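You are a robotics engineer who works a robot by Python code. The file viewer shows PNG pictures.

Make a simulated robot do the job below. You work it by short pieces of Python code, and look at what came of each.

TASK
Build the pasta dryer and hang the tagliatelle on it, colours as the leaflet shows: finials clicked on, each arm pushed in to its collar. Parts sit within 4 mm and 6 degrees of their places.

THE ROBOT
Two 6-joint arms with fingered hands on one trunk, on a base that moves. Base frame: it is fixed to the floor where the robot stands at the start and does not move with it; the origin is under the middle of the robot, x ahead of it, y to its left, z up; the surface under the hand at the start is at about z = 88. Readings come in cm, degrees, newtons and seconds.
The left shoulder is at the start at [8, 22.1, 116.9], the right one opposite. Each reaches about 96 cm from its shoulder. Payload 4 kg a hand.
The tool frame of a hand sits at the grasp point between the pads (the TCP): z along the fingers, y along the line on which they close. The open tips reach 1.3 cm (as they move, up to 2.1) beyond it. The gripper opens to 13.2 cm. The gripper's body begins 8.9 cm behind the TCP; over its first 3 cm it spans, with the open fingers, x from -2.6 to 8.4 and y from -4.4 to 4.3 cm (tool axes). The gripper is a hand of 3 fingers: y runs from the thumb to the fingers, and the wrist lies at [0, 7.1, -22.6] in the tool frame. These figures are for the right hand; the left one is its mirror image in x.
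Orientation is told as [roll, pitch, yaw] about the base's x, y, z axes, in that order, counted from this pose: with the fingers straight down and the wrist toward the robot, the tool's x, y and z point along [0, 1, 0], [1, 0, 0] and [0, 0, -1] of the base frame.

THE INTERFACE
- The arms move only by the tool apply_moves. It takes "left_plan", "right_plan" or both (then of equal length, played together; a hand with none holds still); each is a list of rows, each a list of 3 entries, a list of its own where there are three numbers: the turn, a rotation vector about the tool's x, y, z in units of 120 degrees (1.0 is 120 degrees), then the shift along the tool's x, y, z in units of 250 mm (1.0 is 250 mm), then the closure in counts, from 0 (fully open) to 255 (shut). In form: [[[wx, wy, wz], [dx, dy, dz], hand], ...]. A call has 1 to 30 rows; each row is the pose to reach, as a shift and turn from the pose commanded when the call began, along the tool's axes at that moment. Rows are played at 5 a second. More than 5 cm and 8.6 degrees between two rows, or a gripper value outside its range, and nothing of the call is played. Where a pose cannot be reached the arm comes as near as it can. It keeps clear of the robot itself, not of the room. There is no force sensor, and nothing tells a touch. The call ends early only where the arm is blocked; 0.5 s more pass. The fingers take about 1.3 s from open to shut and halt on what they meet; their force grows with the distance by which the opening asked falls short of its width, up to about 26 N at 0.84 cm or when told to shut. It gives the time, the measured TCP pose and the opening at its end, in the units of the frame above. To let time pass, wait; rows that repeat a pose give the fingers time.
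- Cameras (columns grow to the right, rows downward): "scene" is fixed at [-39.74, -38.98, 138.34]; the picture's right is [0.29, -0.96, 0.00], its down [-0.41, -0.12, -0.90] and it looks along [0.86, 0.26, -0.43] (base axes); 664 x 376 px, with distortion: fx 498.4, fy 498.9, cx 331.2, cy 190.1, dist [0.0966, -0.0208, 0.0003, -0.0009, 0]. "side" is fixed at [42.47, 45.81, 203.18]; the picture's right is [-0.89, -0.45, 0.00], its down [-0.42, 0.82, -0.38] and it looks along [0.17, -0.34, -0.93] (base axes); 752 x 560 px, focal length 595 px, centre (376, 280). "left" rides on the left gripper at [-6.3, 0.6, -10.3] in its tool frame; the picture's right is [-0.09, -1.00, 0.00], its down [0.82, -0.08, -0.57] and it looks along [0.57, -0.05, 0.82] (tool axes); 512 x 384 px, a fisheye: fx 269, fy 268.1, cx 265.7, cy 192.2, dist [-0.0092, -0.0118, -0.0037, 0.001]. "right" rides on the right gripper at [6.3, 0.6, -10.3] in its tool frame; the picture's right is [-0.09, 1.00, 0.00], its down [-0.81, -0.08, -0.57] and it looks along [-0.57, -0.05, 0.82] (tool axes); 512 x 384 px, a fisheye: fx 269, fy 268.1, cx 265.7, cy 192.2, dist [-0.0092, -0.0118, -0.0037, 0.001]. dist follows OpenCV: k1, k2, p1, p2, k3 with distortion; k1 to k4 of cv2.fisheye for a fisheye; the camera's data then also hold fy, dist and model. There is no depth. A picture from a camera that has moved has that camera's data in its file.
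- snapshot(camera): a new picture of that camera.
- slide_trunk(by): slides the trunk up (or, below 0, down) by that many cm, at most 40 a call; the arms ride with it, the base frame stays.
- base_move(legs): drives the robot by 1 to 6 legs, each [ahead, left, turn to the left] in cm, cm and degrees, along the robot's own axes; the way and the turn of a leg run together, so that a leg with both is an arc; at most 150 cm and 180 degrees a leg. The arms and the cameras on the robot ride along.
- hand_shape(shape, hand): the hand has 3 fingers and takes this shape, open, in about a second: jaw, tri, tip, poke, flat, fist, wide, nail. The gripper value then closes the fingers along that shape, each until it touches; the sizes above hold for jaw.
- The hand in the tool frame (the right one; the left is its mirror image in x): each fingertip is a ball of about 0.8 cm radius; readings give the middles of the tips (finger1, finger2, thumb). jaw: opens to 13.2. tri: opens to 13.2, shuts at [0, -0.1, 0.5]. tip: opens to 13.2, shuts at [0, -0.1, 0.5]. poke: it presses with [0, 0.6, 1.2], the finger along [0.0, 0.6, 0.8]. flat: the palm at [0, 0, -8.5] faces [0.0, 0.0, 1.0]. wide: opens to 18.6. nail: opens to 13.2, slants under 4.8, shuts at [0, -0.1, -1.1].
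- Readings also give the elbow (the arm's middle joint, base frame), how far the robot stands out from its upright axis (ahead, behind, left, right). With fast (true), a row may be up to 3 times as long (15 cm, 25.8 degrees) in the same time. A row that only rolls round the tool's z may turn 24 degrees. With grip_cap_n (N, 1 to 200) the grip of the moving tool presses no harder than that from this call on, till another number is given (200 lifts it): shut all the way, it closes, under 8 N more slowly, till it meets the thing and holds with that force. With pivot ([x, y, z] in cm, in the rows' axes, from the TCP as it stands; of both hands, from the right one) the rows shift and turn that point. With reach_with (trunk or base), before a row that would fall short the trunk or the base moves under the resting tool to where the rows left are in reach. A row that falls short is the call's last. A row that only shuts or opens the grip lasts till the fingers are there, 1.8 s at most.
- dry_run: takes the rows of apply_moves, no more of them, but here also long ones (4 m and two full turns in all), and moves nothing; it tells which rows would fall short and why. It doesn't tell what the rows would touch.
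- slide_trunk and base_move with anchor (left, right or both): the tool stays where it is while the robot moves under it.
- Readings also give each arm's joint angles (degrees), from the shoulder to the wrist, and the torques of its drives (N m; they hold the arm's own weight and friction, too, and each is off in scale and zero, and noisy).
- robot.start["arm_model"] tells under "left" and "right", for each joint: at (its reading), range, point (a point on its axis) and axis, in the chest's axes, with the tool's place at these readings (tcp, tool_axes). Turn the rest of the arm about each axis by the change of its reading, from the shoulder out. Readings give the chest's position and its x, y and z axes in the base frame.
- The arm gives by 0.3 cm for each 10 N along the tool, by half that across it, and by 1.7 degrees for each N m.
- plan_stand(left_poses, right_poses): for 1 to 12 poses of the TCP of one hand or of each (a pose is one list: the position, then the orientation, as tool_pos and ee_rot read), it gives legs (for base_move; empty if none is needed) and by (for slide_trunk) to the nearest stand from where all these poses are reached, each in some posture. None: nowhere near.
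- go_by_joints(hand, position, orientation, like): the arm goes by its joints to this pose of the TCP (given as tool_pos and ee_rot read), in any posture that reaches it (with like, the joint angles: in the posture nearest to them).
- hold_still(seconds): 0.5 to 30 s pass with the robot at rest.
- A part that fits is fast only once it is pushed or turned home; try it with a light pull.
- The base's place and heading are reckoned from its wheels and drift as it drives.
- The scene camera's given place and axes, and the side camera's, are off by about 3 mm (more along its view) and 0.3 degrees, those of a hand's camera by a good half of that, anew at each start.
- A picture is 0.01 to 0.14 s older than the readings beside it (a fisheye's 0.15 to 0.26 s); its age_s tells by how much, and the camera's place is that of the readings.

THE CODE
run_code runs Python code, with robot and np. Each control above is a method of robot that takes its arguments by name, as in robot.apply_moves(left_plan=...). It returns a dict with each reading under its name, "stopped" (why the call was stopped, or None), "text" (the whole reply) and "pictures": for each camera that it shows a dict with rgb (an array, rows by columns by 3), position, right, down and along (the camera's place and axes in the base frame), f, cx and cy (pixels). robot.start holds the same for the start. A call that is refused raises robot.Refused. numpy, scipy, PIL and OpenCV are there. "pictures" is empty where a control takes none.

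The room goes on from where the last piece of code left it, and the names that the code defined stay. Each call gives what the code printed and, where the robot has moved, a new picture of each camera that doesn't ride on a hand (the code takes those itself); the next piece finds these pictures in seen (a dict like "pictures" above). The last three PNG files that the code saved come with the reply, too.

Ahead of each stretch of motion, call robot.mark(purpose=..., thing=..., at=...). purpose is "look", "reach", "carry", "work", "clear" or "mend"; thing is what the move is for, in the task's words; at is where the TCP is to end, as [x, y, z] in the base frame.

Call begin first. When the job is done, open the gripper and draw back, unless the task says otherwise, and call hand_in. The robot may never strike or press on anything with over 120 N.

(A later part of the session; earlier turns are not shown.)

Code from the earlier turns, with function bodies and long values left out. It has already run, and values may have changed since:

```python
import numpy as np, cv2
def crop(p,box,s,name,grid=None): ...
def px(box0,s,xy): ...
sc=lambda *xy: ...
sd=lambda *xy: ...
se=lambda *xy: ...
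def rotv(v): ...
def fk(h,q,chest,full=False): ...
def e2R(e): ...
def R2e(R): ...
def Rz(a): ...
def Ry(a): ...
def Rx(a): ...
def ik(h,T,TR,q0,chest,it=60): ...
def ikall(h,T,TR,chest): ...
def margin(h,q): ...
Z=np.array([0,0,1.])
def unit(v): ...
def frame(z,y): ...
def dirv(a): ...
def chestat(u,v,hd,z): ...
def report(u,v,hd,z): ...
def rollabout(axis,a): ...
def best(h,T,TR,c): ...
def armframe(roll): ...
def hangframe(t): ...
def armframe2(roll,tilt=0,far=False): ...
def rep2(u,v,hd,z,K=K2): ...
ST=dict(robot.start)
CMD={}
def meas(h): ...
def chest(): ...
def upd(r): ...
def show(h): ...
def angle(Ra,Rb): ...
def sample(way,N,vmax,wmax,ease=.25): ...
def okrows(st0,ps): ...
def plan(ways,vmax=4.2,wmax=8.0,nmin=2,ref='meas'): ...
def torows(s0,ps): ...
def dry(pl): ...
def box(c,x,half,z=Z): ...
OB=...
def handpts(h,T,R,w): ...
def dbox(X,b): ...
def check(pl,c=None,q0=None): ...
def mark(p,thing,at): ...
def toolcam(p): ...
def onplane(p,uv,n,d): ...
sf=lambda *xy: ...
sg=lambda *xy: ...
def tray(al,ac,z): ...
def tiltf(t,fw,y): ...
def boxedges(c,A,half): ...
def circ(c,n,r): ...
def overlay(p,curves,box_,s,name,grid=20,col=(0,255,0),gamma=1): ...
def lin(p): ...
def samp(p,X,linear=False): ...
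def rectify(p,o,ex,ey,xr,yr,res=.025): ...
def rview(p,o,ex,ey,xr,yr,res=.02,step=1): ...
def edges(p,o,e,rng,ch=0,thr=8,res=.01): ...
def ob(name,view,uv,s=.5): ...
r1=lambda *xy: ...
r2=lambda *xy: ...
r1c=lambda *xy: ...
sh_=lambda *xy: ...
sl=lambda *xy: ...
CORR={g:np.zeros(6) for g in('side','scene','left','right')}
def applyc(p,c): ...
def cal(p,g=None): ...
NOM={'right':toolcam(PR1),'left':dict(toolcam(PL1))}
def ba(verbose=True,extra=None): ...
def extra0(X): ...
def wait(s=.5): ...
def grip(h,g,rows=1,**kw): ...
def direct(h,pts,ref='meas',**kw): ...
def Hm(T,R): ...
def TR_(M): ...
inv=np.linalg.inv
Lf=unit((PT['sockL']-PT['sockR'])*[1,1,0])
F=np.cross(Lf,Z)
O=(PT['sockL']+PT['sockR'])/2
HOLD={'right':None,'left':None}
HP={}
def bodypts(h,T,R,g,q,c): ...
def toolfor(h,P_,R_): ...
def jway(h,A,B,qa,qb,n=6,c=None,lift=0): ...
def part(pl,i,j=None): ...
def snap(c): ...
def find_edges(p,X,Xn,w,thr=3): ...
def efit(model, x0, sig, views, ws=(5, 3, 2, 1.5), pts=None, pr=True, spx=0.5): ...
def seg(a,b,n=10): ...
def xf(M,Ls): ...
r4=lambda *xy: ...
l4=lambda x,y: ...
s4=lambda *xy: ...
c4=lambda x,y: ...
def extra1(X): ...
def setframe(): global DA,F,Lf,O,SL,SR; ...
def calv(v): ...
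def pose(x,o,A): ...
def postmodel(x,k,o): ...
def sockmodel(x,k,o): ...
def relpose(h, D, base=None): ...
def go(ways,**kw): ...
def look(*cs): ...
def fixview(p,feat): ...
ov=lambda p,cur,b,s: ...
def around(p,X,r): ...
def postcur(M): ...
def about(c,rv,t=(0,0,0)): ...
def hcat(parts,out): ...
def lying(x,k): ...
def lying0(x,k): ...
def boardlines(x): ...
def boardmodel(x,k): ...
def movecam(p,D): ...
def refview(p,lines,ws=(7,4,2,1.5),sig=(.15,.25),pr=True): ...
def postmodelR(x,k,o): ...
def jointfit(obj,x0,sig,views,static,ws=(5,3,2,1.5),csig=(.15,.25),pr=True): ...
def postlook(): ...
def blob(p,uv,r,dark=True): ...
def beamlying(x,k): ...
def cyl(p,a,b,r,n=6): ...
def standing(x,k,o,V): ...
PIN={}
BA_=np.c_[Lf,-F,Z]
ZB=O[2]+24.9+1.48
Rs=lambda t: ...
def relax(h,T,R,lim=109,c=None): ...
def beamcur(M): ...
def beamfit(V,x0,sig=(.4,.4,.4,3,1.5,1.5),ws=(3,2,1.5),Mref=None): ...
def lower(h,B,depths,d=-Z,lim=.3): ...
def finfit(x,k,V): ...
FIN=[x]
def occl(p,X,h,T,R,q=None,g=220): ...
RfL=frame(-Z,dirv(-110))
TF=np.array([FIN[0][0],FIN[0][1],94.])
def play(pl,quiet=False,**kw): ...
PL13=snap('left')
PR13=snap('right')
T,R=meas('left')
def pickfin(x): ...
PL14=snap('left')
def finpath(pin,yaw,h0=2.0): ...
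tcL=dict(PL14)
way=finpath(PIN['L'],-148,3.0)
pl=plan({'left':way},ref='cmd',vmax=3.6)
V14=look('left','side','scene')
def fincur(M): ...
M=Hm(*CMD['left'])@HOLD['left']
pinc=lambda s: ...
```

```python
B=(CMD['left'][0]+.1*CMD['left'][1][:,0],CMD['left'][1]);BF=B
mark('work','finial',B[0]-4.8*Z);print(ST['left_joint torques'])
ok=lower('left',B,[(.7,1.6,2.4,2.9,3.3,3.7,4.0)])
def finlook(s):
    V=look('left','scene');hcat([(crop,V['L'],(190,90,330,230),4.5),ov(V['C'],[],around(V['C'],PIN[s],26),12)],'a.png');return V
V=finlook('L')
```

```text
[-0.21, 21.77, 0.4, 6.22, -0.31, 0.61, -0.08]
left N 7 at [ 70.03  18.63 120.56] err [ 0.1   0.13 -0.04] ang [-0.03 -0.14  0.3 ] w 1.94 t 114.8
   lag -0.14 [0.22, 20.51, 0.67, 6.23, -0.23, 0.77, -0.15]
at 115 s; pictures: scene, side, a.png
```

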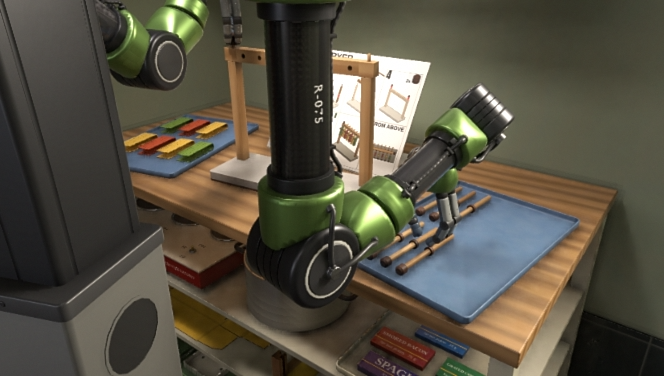

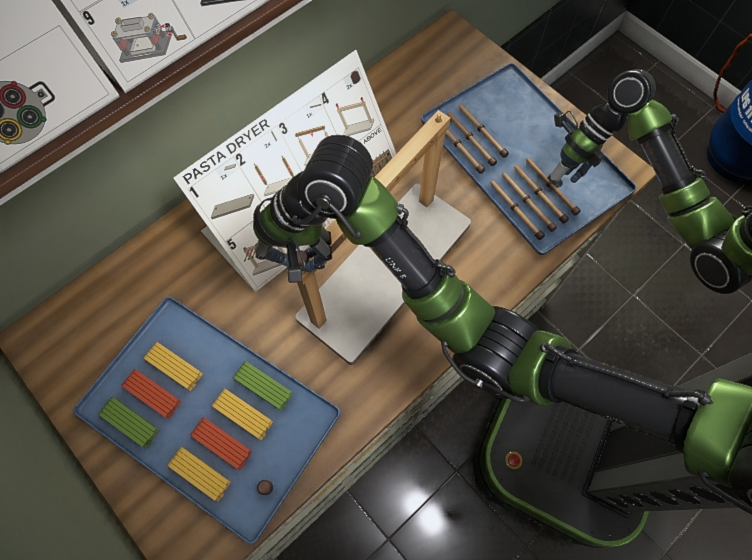

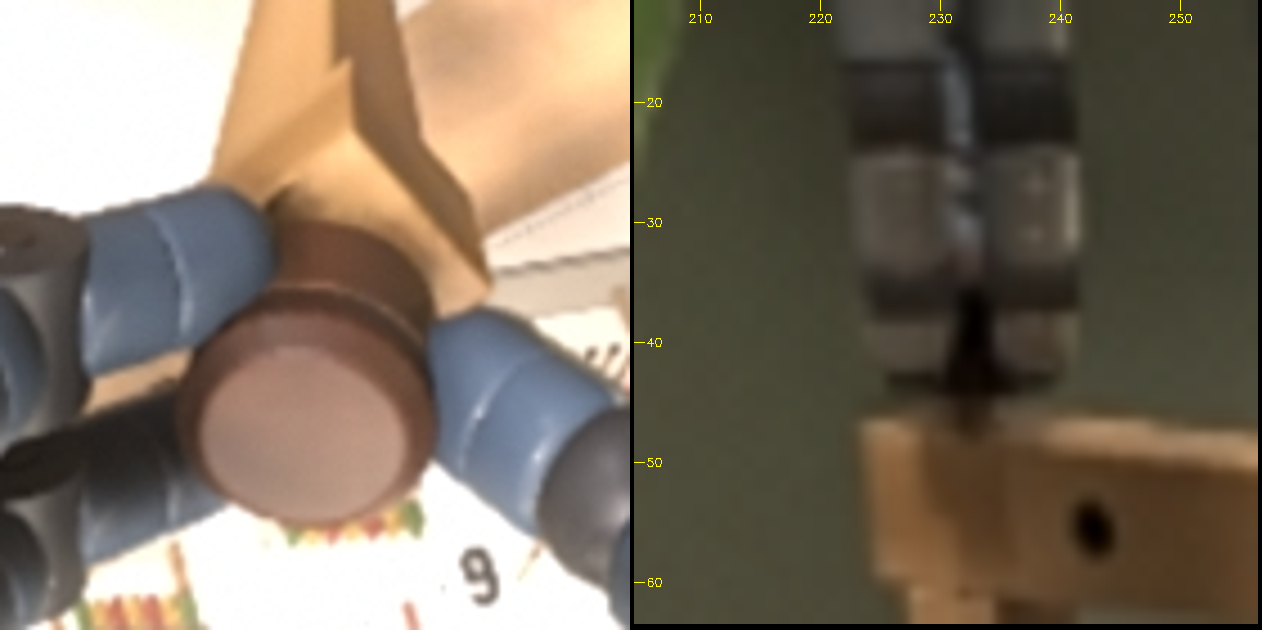

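```python
ok=lower('left',BF,[(4.3,4.6,4.9,5.2,5.4)],lim=2)
V=finlook('L')
```

```text
left N 5 at [ 69.94  18.49 119.88] err [ 0.01 -0.01  0.68] ang [-0.09 -0.41  0.3 ] w 1.98 t 115.9
   lag 0.72 [-0.61, 13.94, 1.04, 2.19, -0.09, 0.19, -0.05]
at 116 s; pictures: scene, side, a.png
```

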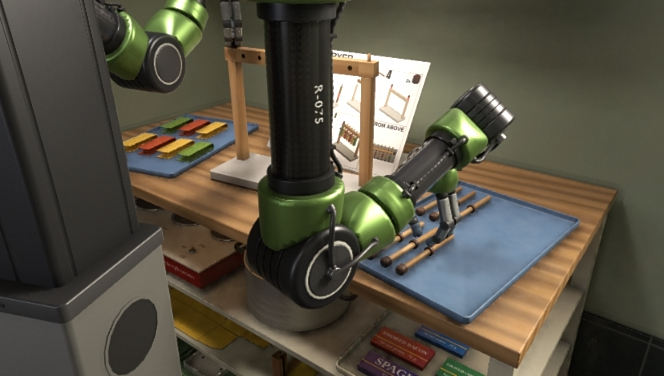

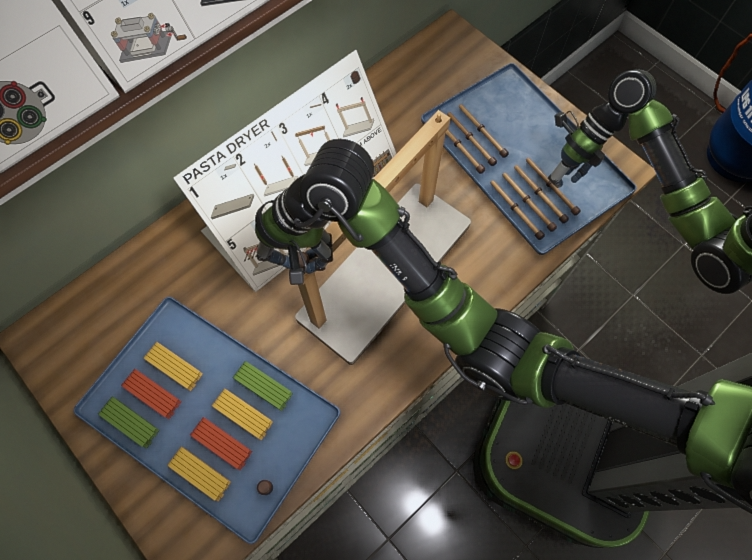

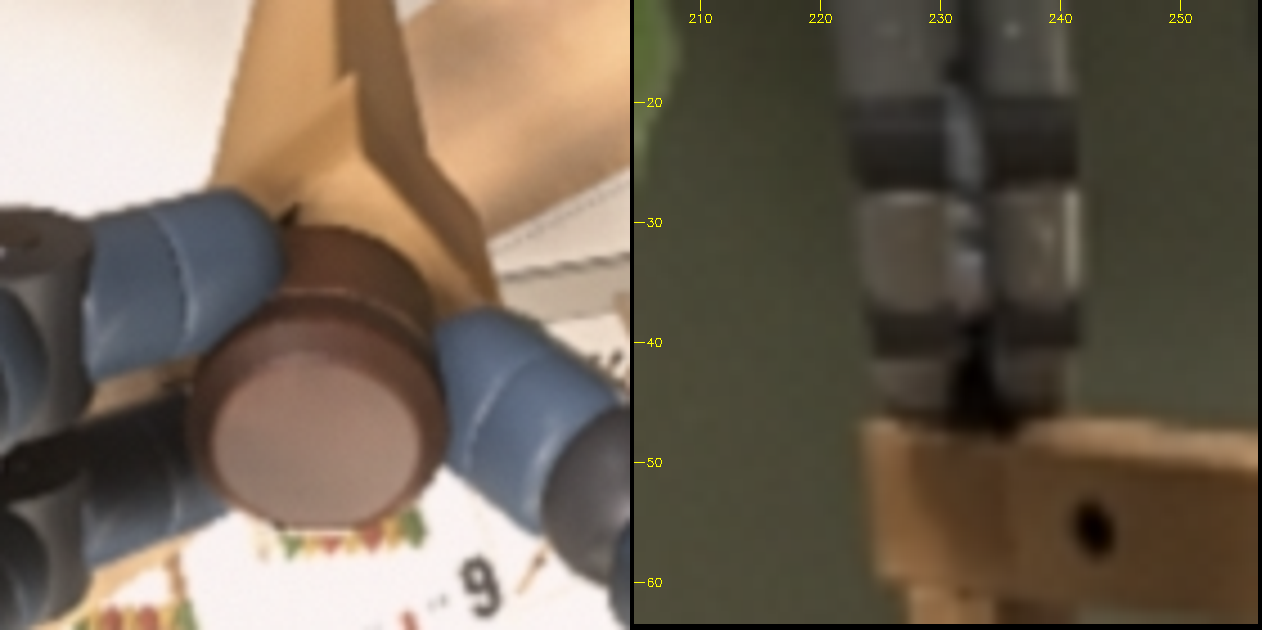

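```python
ok=lower('left',BF,[(5.7,5.9)],lim=3);Va=look('left','scene')
ok=lower('left',BF,[(5.3,4.8,4.4,4.25)],lim=3);Vb=look('left','scene')
hcat([(crop,V['L'],(190,90,330,230),4.5) for V in(Va,Vb)],'a.png')
hcat([(crop,V['C'],(212,25,262,75),8) for V in(Va,Vb)]+[(crop,V['C'],(225,140,265,170),7) for V in(Va,Vb)],'b.png')
```

```text
left N 2 at [ 70.    18.42 119.74] err [ 0.07 -0.08  1.04] ang [-0.07 -0.64  0.5 ] w 2.07 t 116.8
   lag 0.36 [0.0, 9.67, 0.78, 0.01, 0.37, -0.17, 0.0]
left N 4 at [ 70.06  18.41 120.21] err [ 0.13 -0.09 -0.14] ang [-0.17 -0.11  0.3 ] w 2.08 t 118.1
   lag -1.18 [-0.13, 23.99, 0.99, 6.64, -0.37, 1.0, -0.04]
at 118 s; pictures: scene, side, a.png, b.png
```

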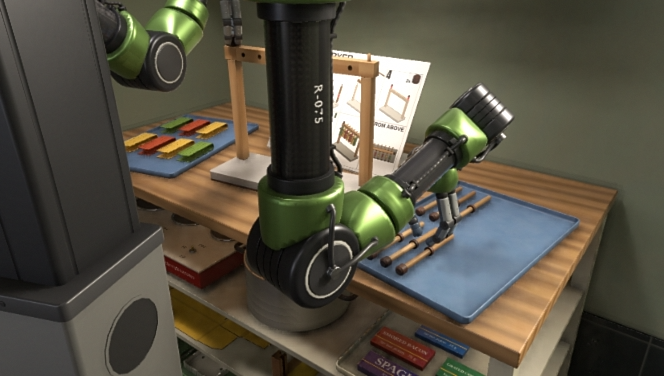

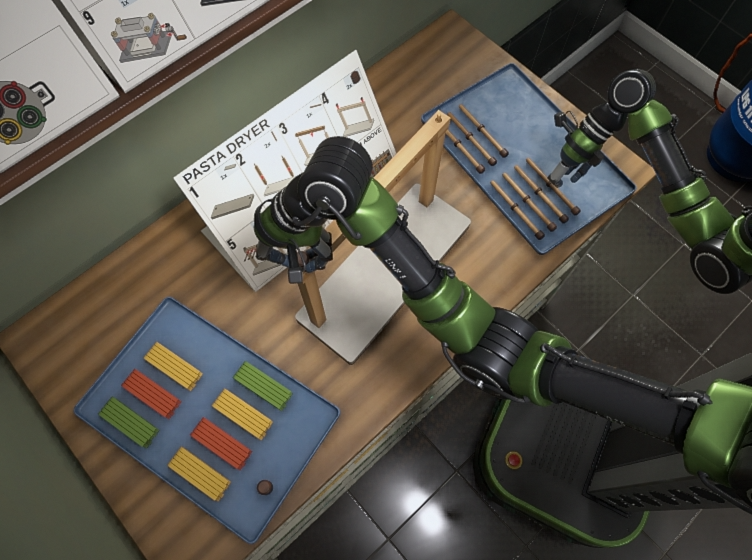

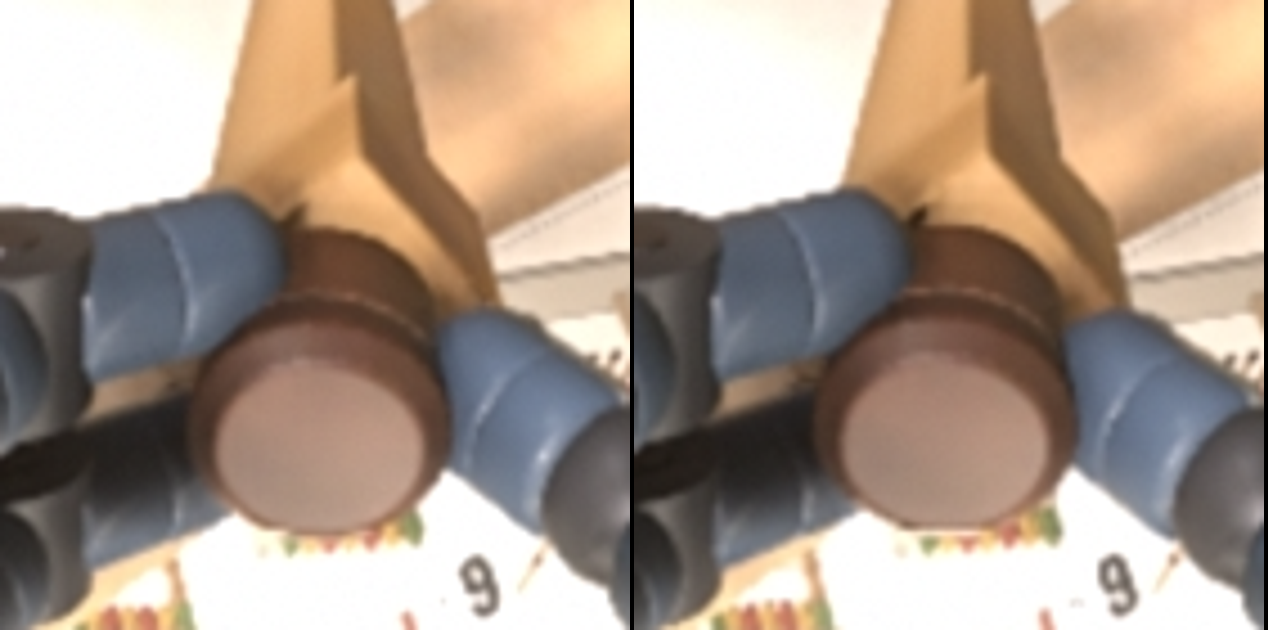

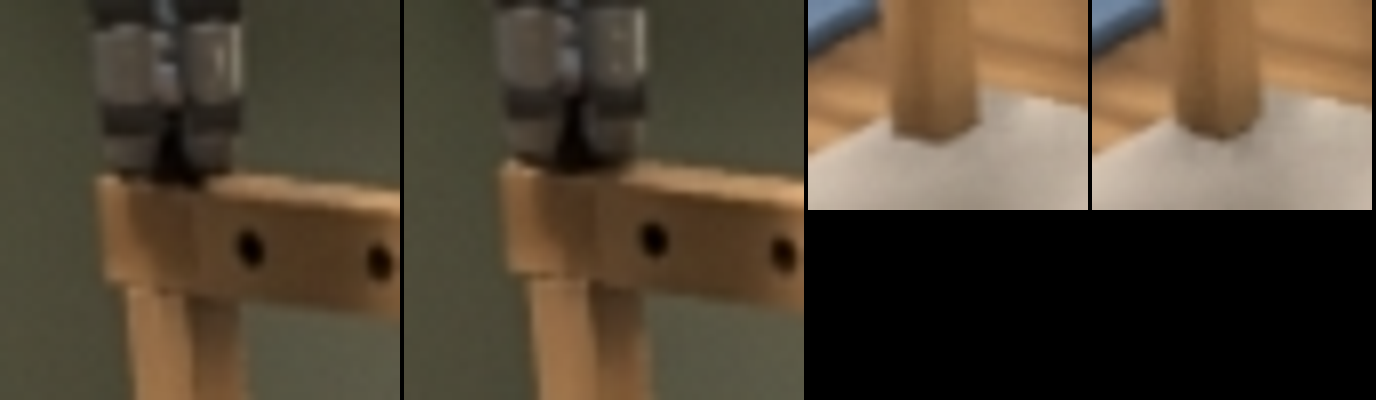

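```python
direct('left',[(BF[0]-4.7*Z,BF[1]),(BF[0]-5.05*Z,)],ref='cmd')
mark('clear','finial',BF[0])
direct('left',[(BF[0]-4.9*Z,BF[1],225),(BF[0]-4.75*Z,None,190),(BF[0]-4.7*Z,None,172),(BF[0]-4.7*Z,None,172)],ref='cmd')
HOLD['left']=None;OB['finL']=box(np.r_[PIN['L'][:2],119.4],F,(1.3,1.3,1.15))
T,R=CMD['left'];A=(T+3.8*Z,R);A2=(T+5*Z+6*Lf,relax('left',T+5*Z+6*Lf,R));TF=np.array([FIN[1][0],FIN[1][1],94.]);B1=(TF+3*Z,RfL)
way=[(T+2*Z,R),A,A2]
for i,(T_,R_) in enumerate(jway('left',A2,B1,best('left',*A2,chest()),best('left',*B1,chest()),4)):
    t=(i+1)/4;T2=T_+np.sin(np.pi*t)*(2*Z);way.append((T2,relax('left',T2,R_)))
pl=plan({'left':way+[(TF,RfL)]},ref='cmd');check(pl)
mark('reach','second finial',TF-3.9*Z);play(pl)
p=snap('left');T,R=meas('left')
overlay(cal(p),[circ(np.array([FIN[1][0],FIN[1][1],90.68]),Z,1.05),circ(np.array([FIN[1][0],FIN[1][1],88.4]),Z,1.33)]+[circ(T+R@t,T+R@t-p['position'],.8) for t in p['tips']],(150,70,400,270),4,'a.png')
hcat([(crop,snap('scene'),(212,25,262,75),8),(crop,snap('side'),(280,240,330,290),8)],'b.png')
```

```text
left N 2 at [ 69.96  18.49 119.9 ] err [ 0.03 -0.01  0.35] ang [-0.2  -0.24  0.3 ] w 2.08 t 118.9
left N 4 at [ 69.95  18.5  119.73] err [ 0.02  0.   -0.17] ang [ 0.11 -0.17  0.3 ] w 4.33 t 120.3
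left N 15 margin 11 maxdq 4 min|q6| 73 qend [  22.   30.    0.   69.  -30.  -73. -130.] {'table': (4.7, 15, 0), 'postL': (0.6, 0, 1), 'beam': (0.4, 0, 1), 'finL': (0.5, 0, 1)}
 arm-arm 32.3 0
left N 15 at [63.12 49.86 93.9 ] err [ 0.16 -0.08 -0.1 ] ang [-0.06  0.13 -0.  ] w 4.28 t 124.6
at 125 s; pictures: scene, side, a.png, b.png
```

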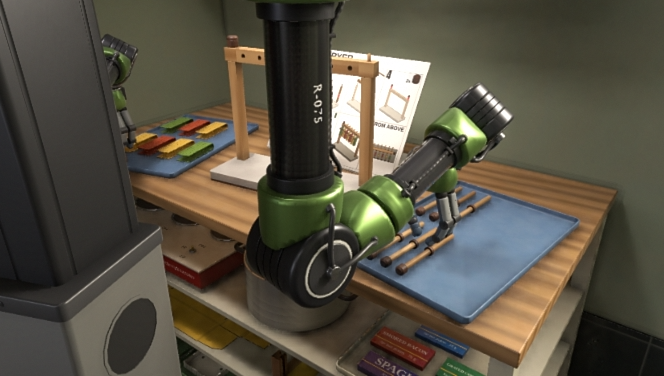

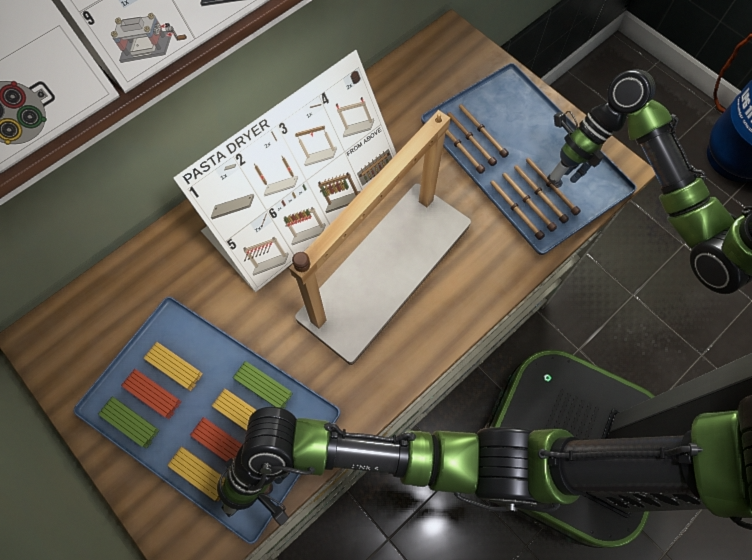

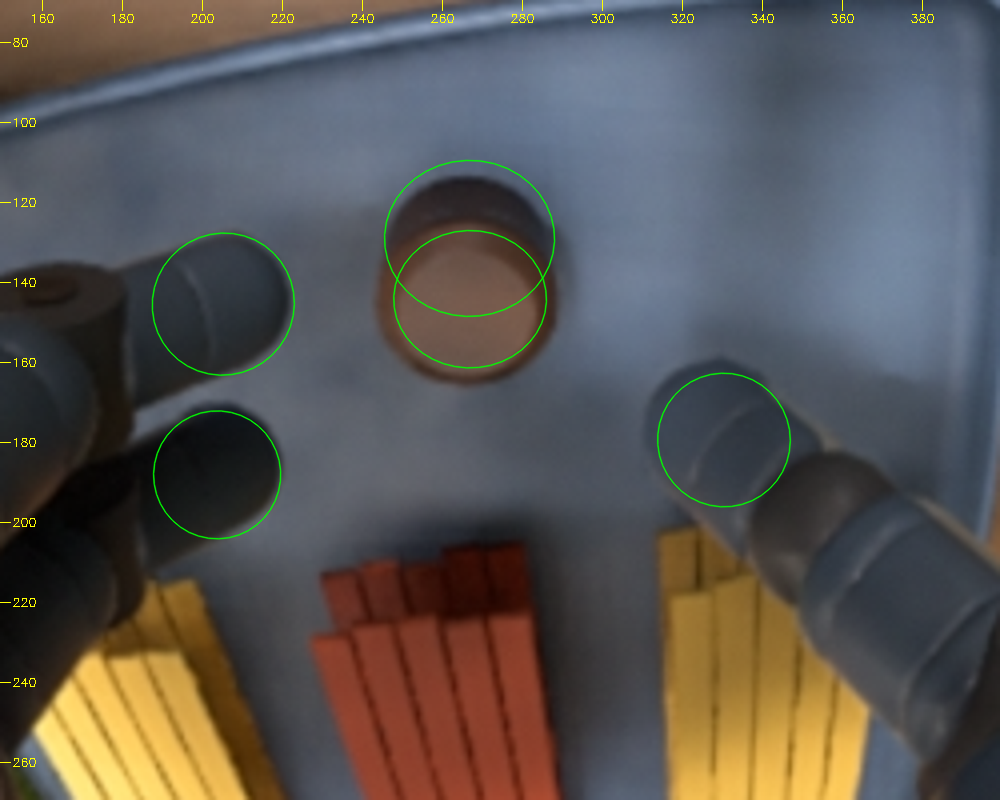

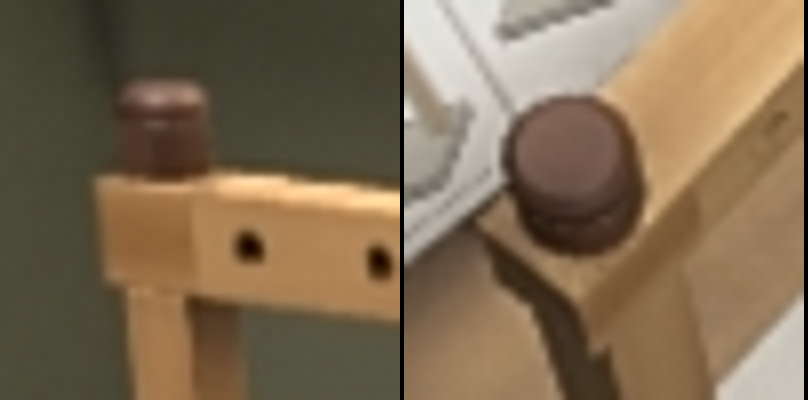

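```python
pickfin(FIN[1]);HOLD['left'][:3,3]=[.05,.42,1.7]
T,R=CMD['left'];Rt=frame(-Z,dirv(-165));B=(np.r_[PIN['R'][:2],119.9+3]-Rt@HOLD['left'][:3,3],Rt)
A=(T+6*Z,R);B1=(B[0]+1.5*Z+3*Lf-2*F,Rt);way=[(T+3*Z,R),A]
for i,(T_,R_) in enumerate(jway('left',A,B1,best('left',*A,chest()),best('left',*B1,chest()),7)):
    t=(i+1)/7;T2=T_+np.sin(np.pi*t)*(9*Z-12*F);way.append((T2,relax('left',T2,R_)))
pl=plan({'left':way+[B]},ref='cmd');check(pl);dry(pl)
print([T_.round(0).tolist() for T_,_,_ in pl['left'][::3]])
```

```text
left N 8 at [63.36 50.01 90.04] err [ 0.27 -0.05 -0.06] ang [-0.06  0.13 -0.  ] w 2.31 t 127.5
left t 127.5 pos [63.36, 50.01, 90.04] rot [-0.1, -0.1, -110.0] w 2.31 q [22.0, 30.8, 0.0, 62.6, -31.0, -67.4, -126.7] 
   tips [[-1.16, 1.61, 0.37], [1.23, 1.54, 0.38], [-0.01, -1.54, 0.1]] tq [-0.21, 19.36, 0.87, 7.63, -0.47, 0.55, -0.01]
left N 24 margin 5 maxdq 7 min|q6| 67 qend [ -40.   57.    0.   73.  -32. -102. -140.] {'table': (0.1, 0, 47), 'postR': (2.7, 24, 47), 'beam': (4.4, 24, 47), 'finL': (5.8, 14, 2)}
 arm-arm 21.1 24
every row is in reach
left fingertips at the last pose, as now bent (base frame): [[61.0, -15.2, 124.1], [61.6, -17.5, 124.1], [64.3, -15.5, 124.5]]
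[[63.0, 50.0, 90.0], [63.0, 50.0, 97.0], [63.0, 42.0, 105.0], [62.0, 34.0, 113.0], [61.0, 24.0, 119.0], [61.0, 13.0, 123.0], [61.0, 2.0, 125.0], [61.0, -10.0, 126.0], [63.0, -16.0, 125.0]]
at 128 s; pictures: scene, side
```

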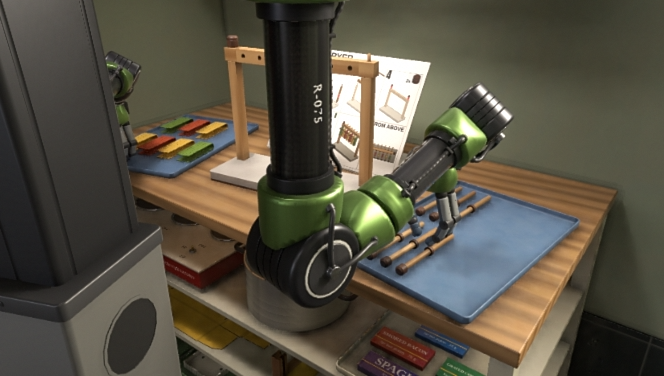

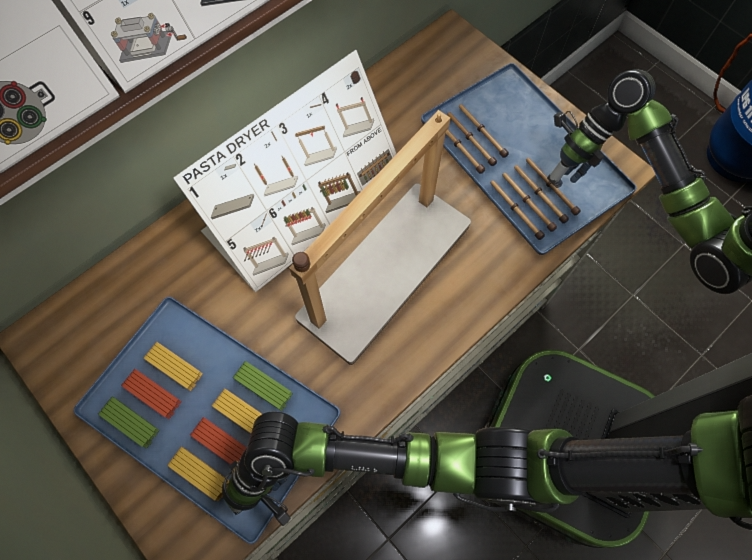

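```python
mark('carry','second finial',B[0]);play(pl);wait(.5);show('left')
V15=look('left','side','scene')
M=Hm(*CMD['left'])@HOLD['left']
overlay(V15['L'],fincur(M)+pinc('R')+beamcur(Hm(np.r_[O[:2],ZB],BA_)),(180,70,340,230),6.5,'a.png',10)
hcat([ov(V15[k],fincur(M)+pinc('R'),around(V15[k],PIN['R']+2*Z,32),10) for k in'SC'],'b.png')
crop(V15['L'],(0,0,512,384),2.5,'c.png',20)
```

```text
left N 24 at [ 62.88 -16.05 124.49] err [ 0.14 -0.16 -0.11] ang [0.39 0.1  0.2 ] w 2.22 t 132.9
left t 133.4 pos [62.89, -16.05, 124.49] rot [0.1, -0.1, -164.8] w 2.22 q [-39.7, 57.4, 0.0, 73.0, -32.5, -102.3, -140.2] 
   tips [[-1.22, 1.51, 0.36], [1.18, 1.54, 0.38], [-0.09, -1.53, 0.22]] tq [0.12, 23.72, 0.58, 6.99, -0.32, 0.54, -0.07]
at 133 s; pictures: scene, side, a.png, b.png, c.png
```

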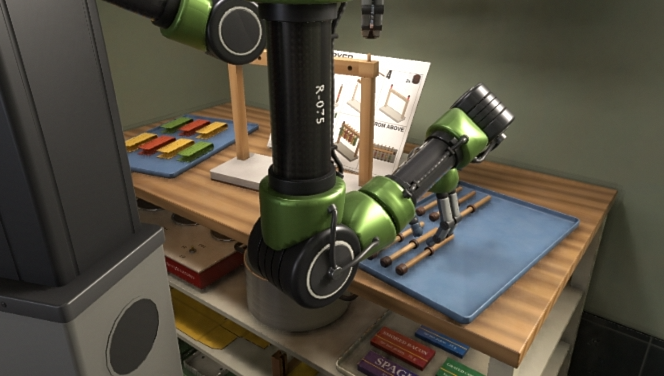

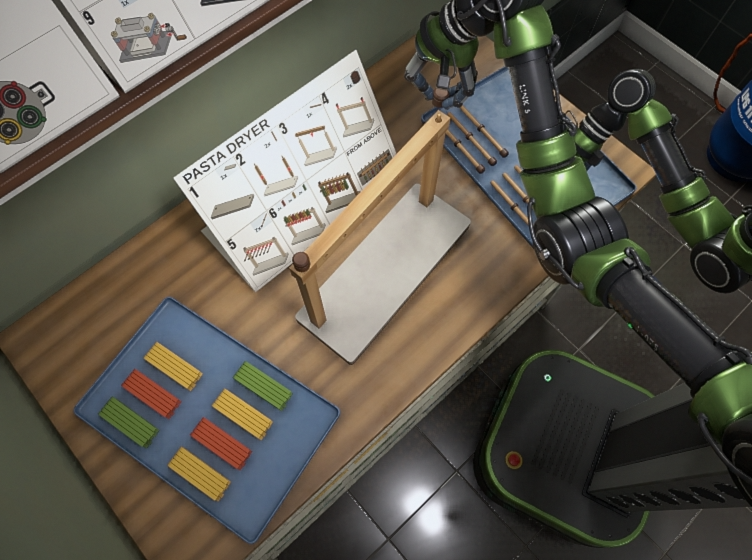

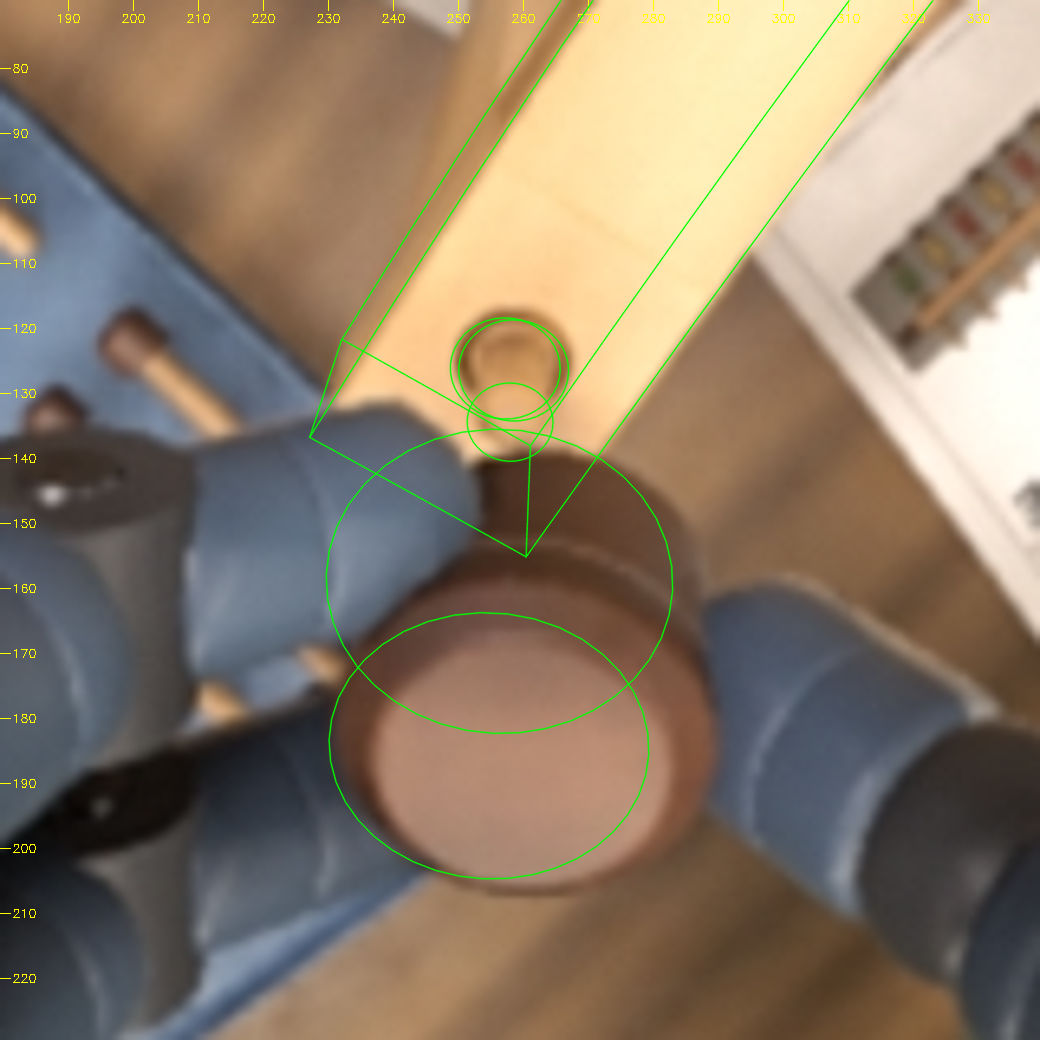

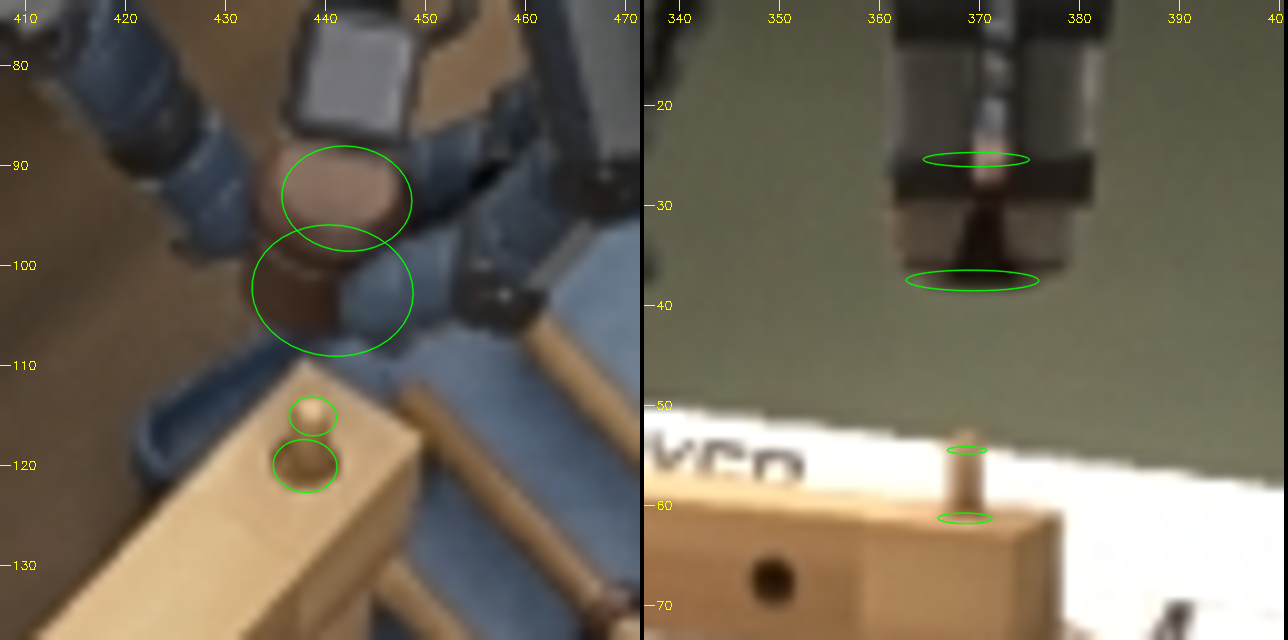

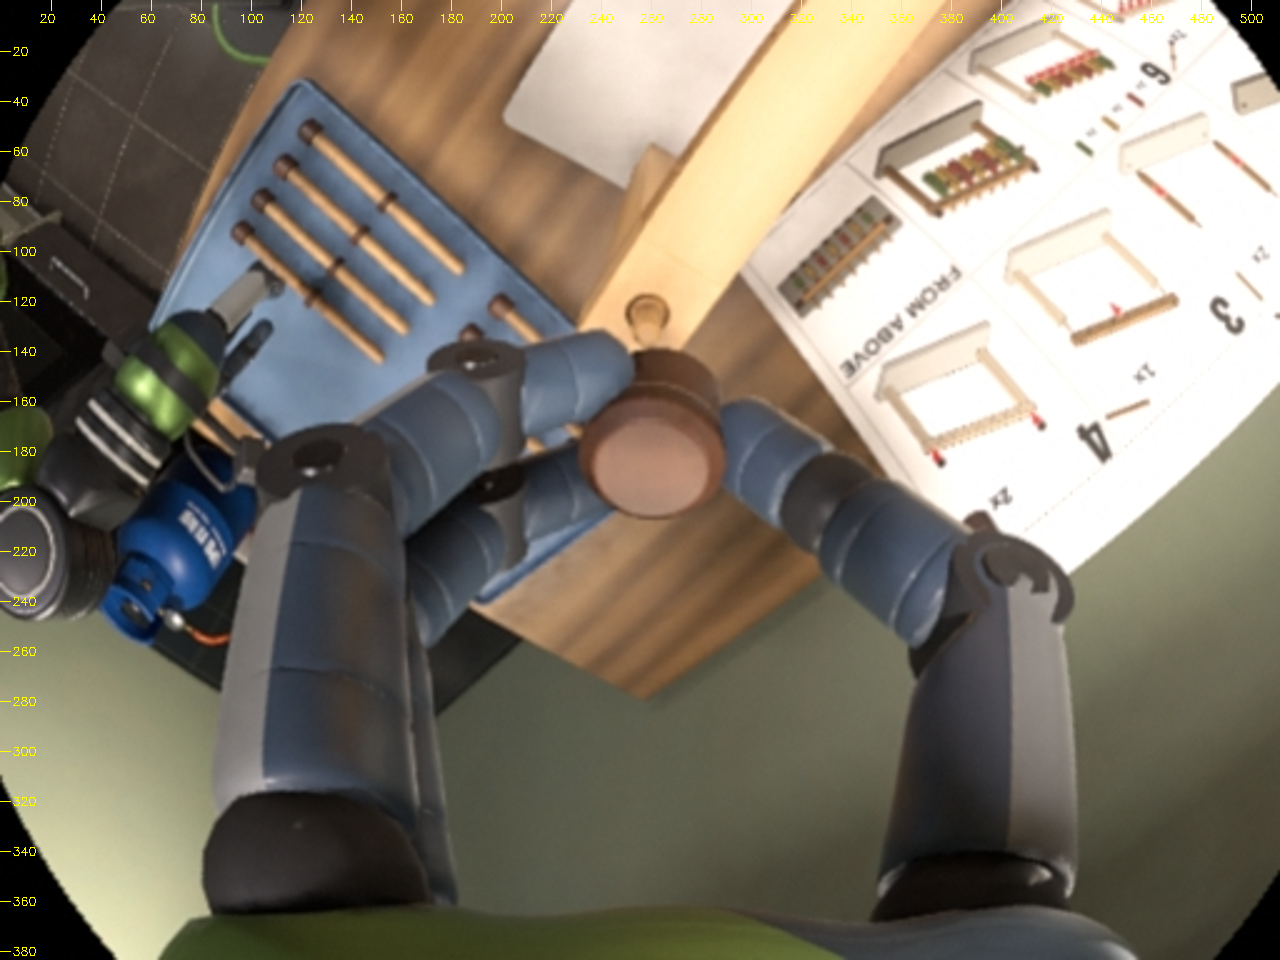

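```python
R=CMD['left'][1];BF=(CMD['left'][0]-.12*R[:,0]+.17*R[:,1],R)
mark('work','second finial',BF[0]-4.8*Z);print(ST['left_joint torques'])
ok=lower('left',BF,[(.7,1.6,2.4,2.9,3.3,3.7,4.0)],lim=.35)
if ok:
    lower('left',BF,[(4.4,4.8,5.2,5.5,5.75)],lim=3);Va=look('left','scene')
    lower('left',BF,[(5.2,4.7,4.3,4.15)],lim=3);Vb=look('left','scene')
    hcat([(crop,V['L'],(190,90,330,230),4.5) for V in(Va,Vb)],'a.png')
    hcat([(crop,V['C'],(345,35,395,85),8) for V in(Va,Vb)],'b.png')
else: finlook('R')
```

```text
[0.12, 23.72, 0.58, 6.99, -0.32, 0.54, -0.07]
left N 7 at [ 62.73 -16.1  121.23] err [ 0.18 -0.28  0.63] ang [-0.24 -0.27  0.2 ] w 2.22 t 135.1
   lag 0.74 [-0.77, 15.06, 0.3, 2.17, 0.21, -0.05, 0.0]
at 135 s; pictures: scene, side, a.png
```

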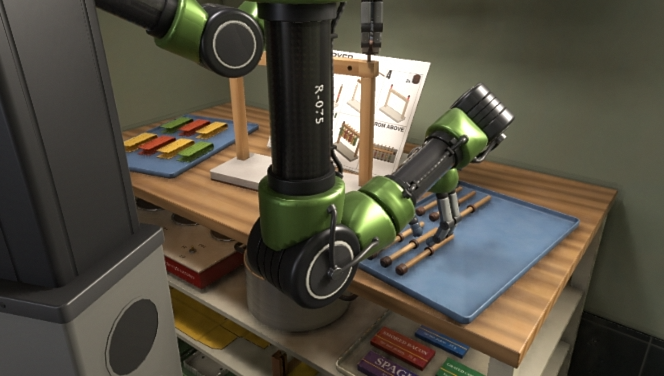

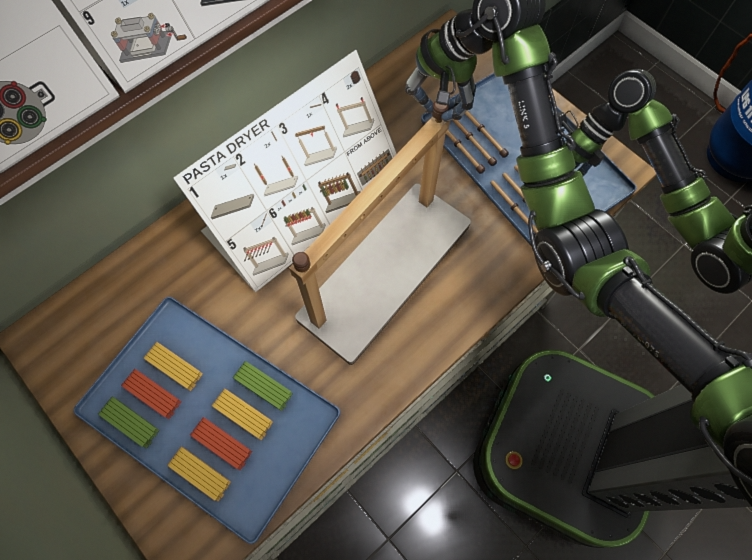

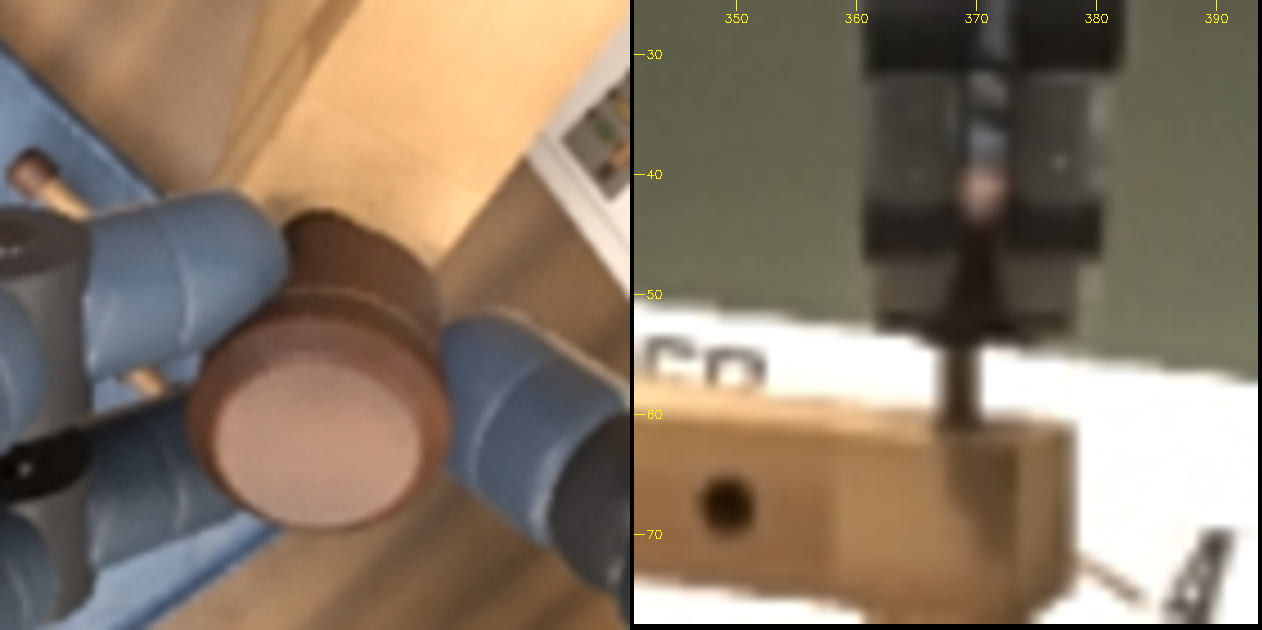

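```python
mark('mend','second finial',BF[0]-2.9*Z+.25*Lf)
cr=-V15['C']['right']
direct('left',[(BF[0]-3.3*Z,BF[1]),(BF[0]-2.85*Z+.1*cr,),(BF[0]-2.85*Z+.25*cr,)],ref='cmd');BF=(BF[0]+.25*cr,BF[1])
V15=look('left','side','scene')
ax=lambda dz:[circ(np.r_[PIN['R'][:2],120.1+dz],Z,r) for r in((1.25,) if dz==0 else (1.0,))]
hcat([ov(V15[k],ax(0)+ax(2.28),around(V15[k],PIN['R']+1*Z,18),18) for k in'SC'],'b.png')
overlay(V15['L'],ax(0)+ax(2.28)+beamcur(Hm(np.r_[O[:2],ZB],BA_)),(180,70,340,230),6.5,'a.png',10)
```

```text
left N 3 at [ 62.62 -15.53 121.7 ] err [ 0.15  0.05 -0.05] ang [-0.1  -0.03  0.1 ] w 2.22 t 136.8
at 137 s; pictures: scene, side, b.png, a.png
```

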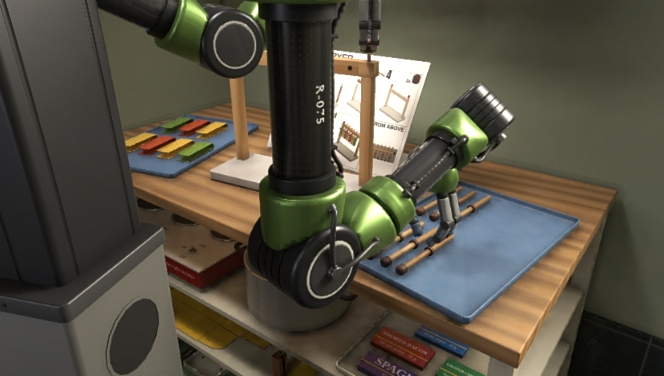

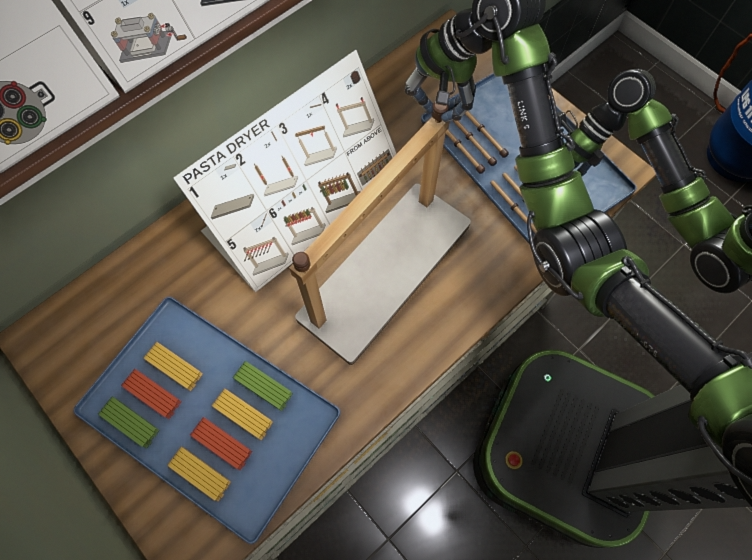

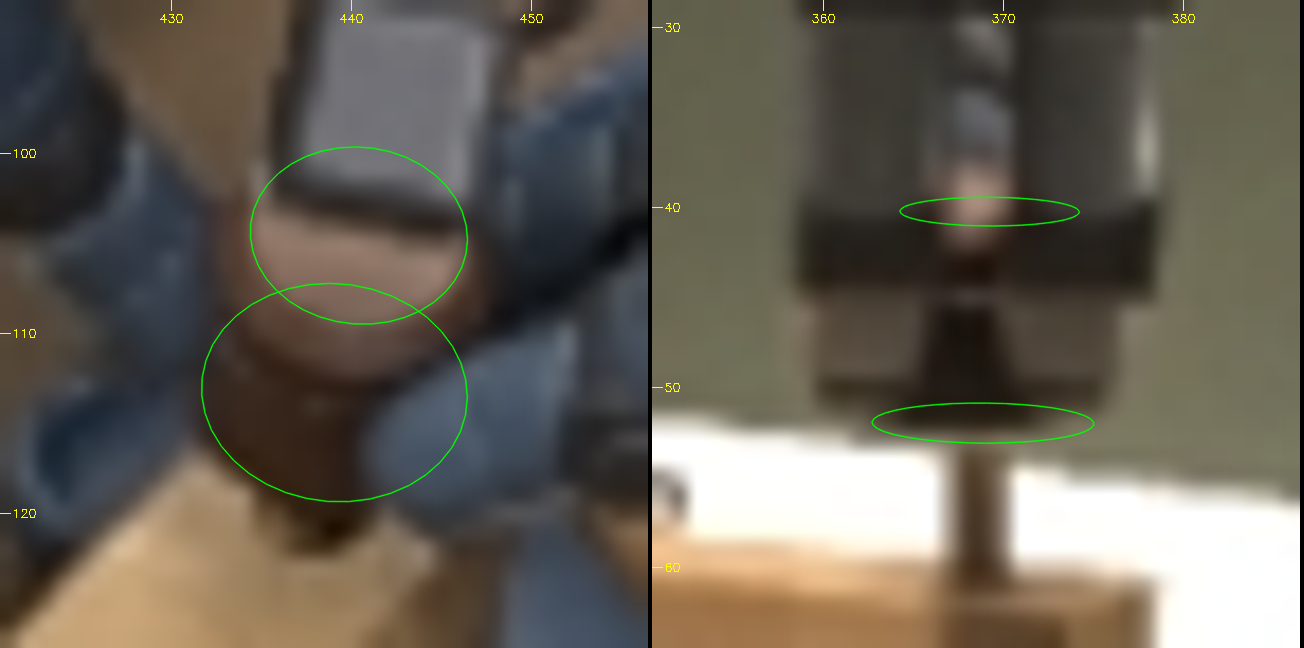

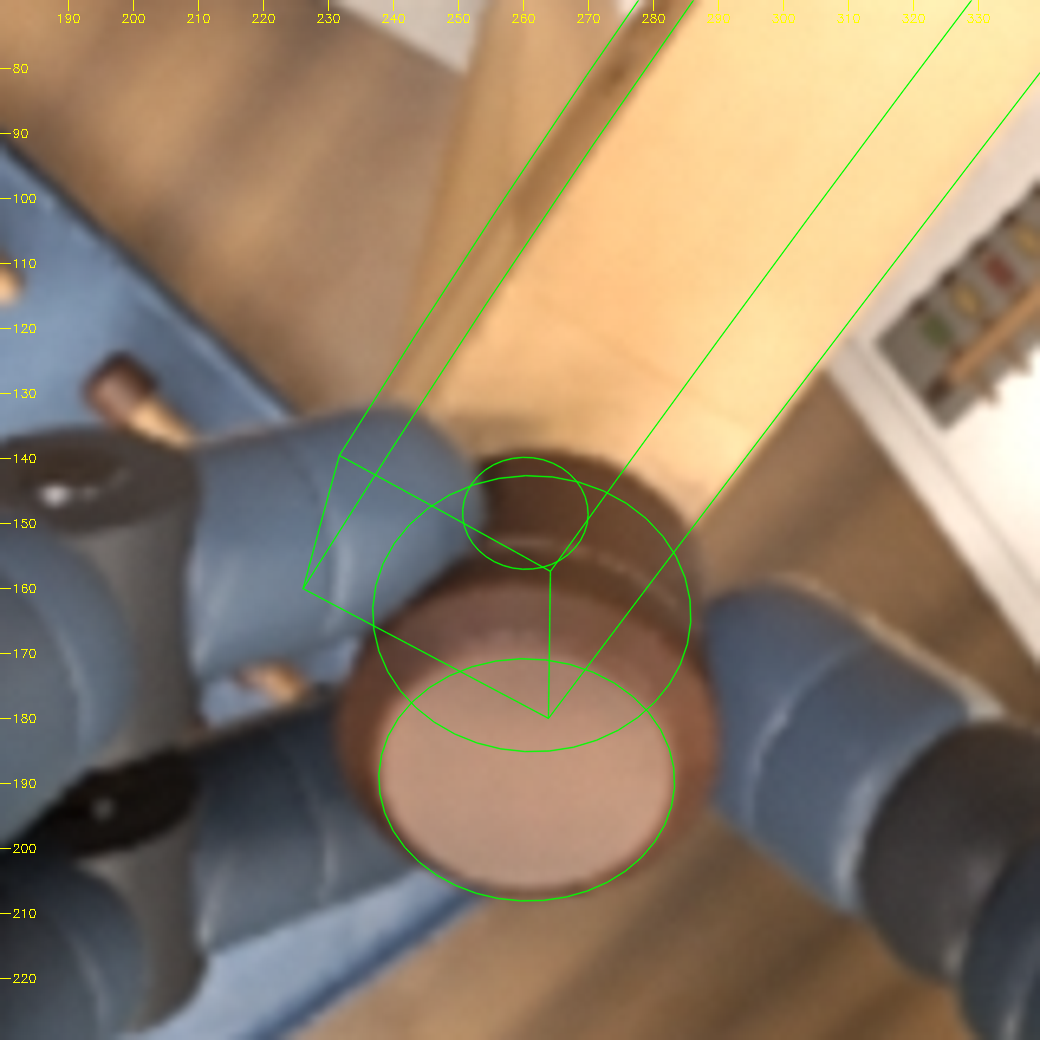

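```python
BF=(BF[0]-.15*cr,BF[1]);mark('work','second finial',BF[0]-4.8*Z)
ok=lower('left',BF,[(2.9,3.1,3.35,3.6,3.85)],lim=.35)
V15=look('left','side','scene')
hcat([ov(V15[k],[],around(V15[k],PIN['R']+1*Z,18),18) for k in'SC'],'b.png')
```

```text
left N 5 at [ 62.74 -15.74 120.69] err [ 0.22 -0.02 -0.06] ang [-0.12  0.07  0.1 ] w 2.22 t 138.2
   lag -0.01 [-0.19, 22.6, 1.06, 6.96, -0.47, 0.51, -0.11]
at 139 s; pictures: scene, side, b.png
```

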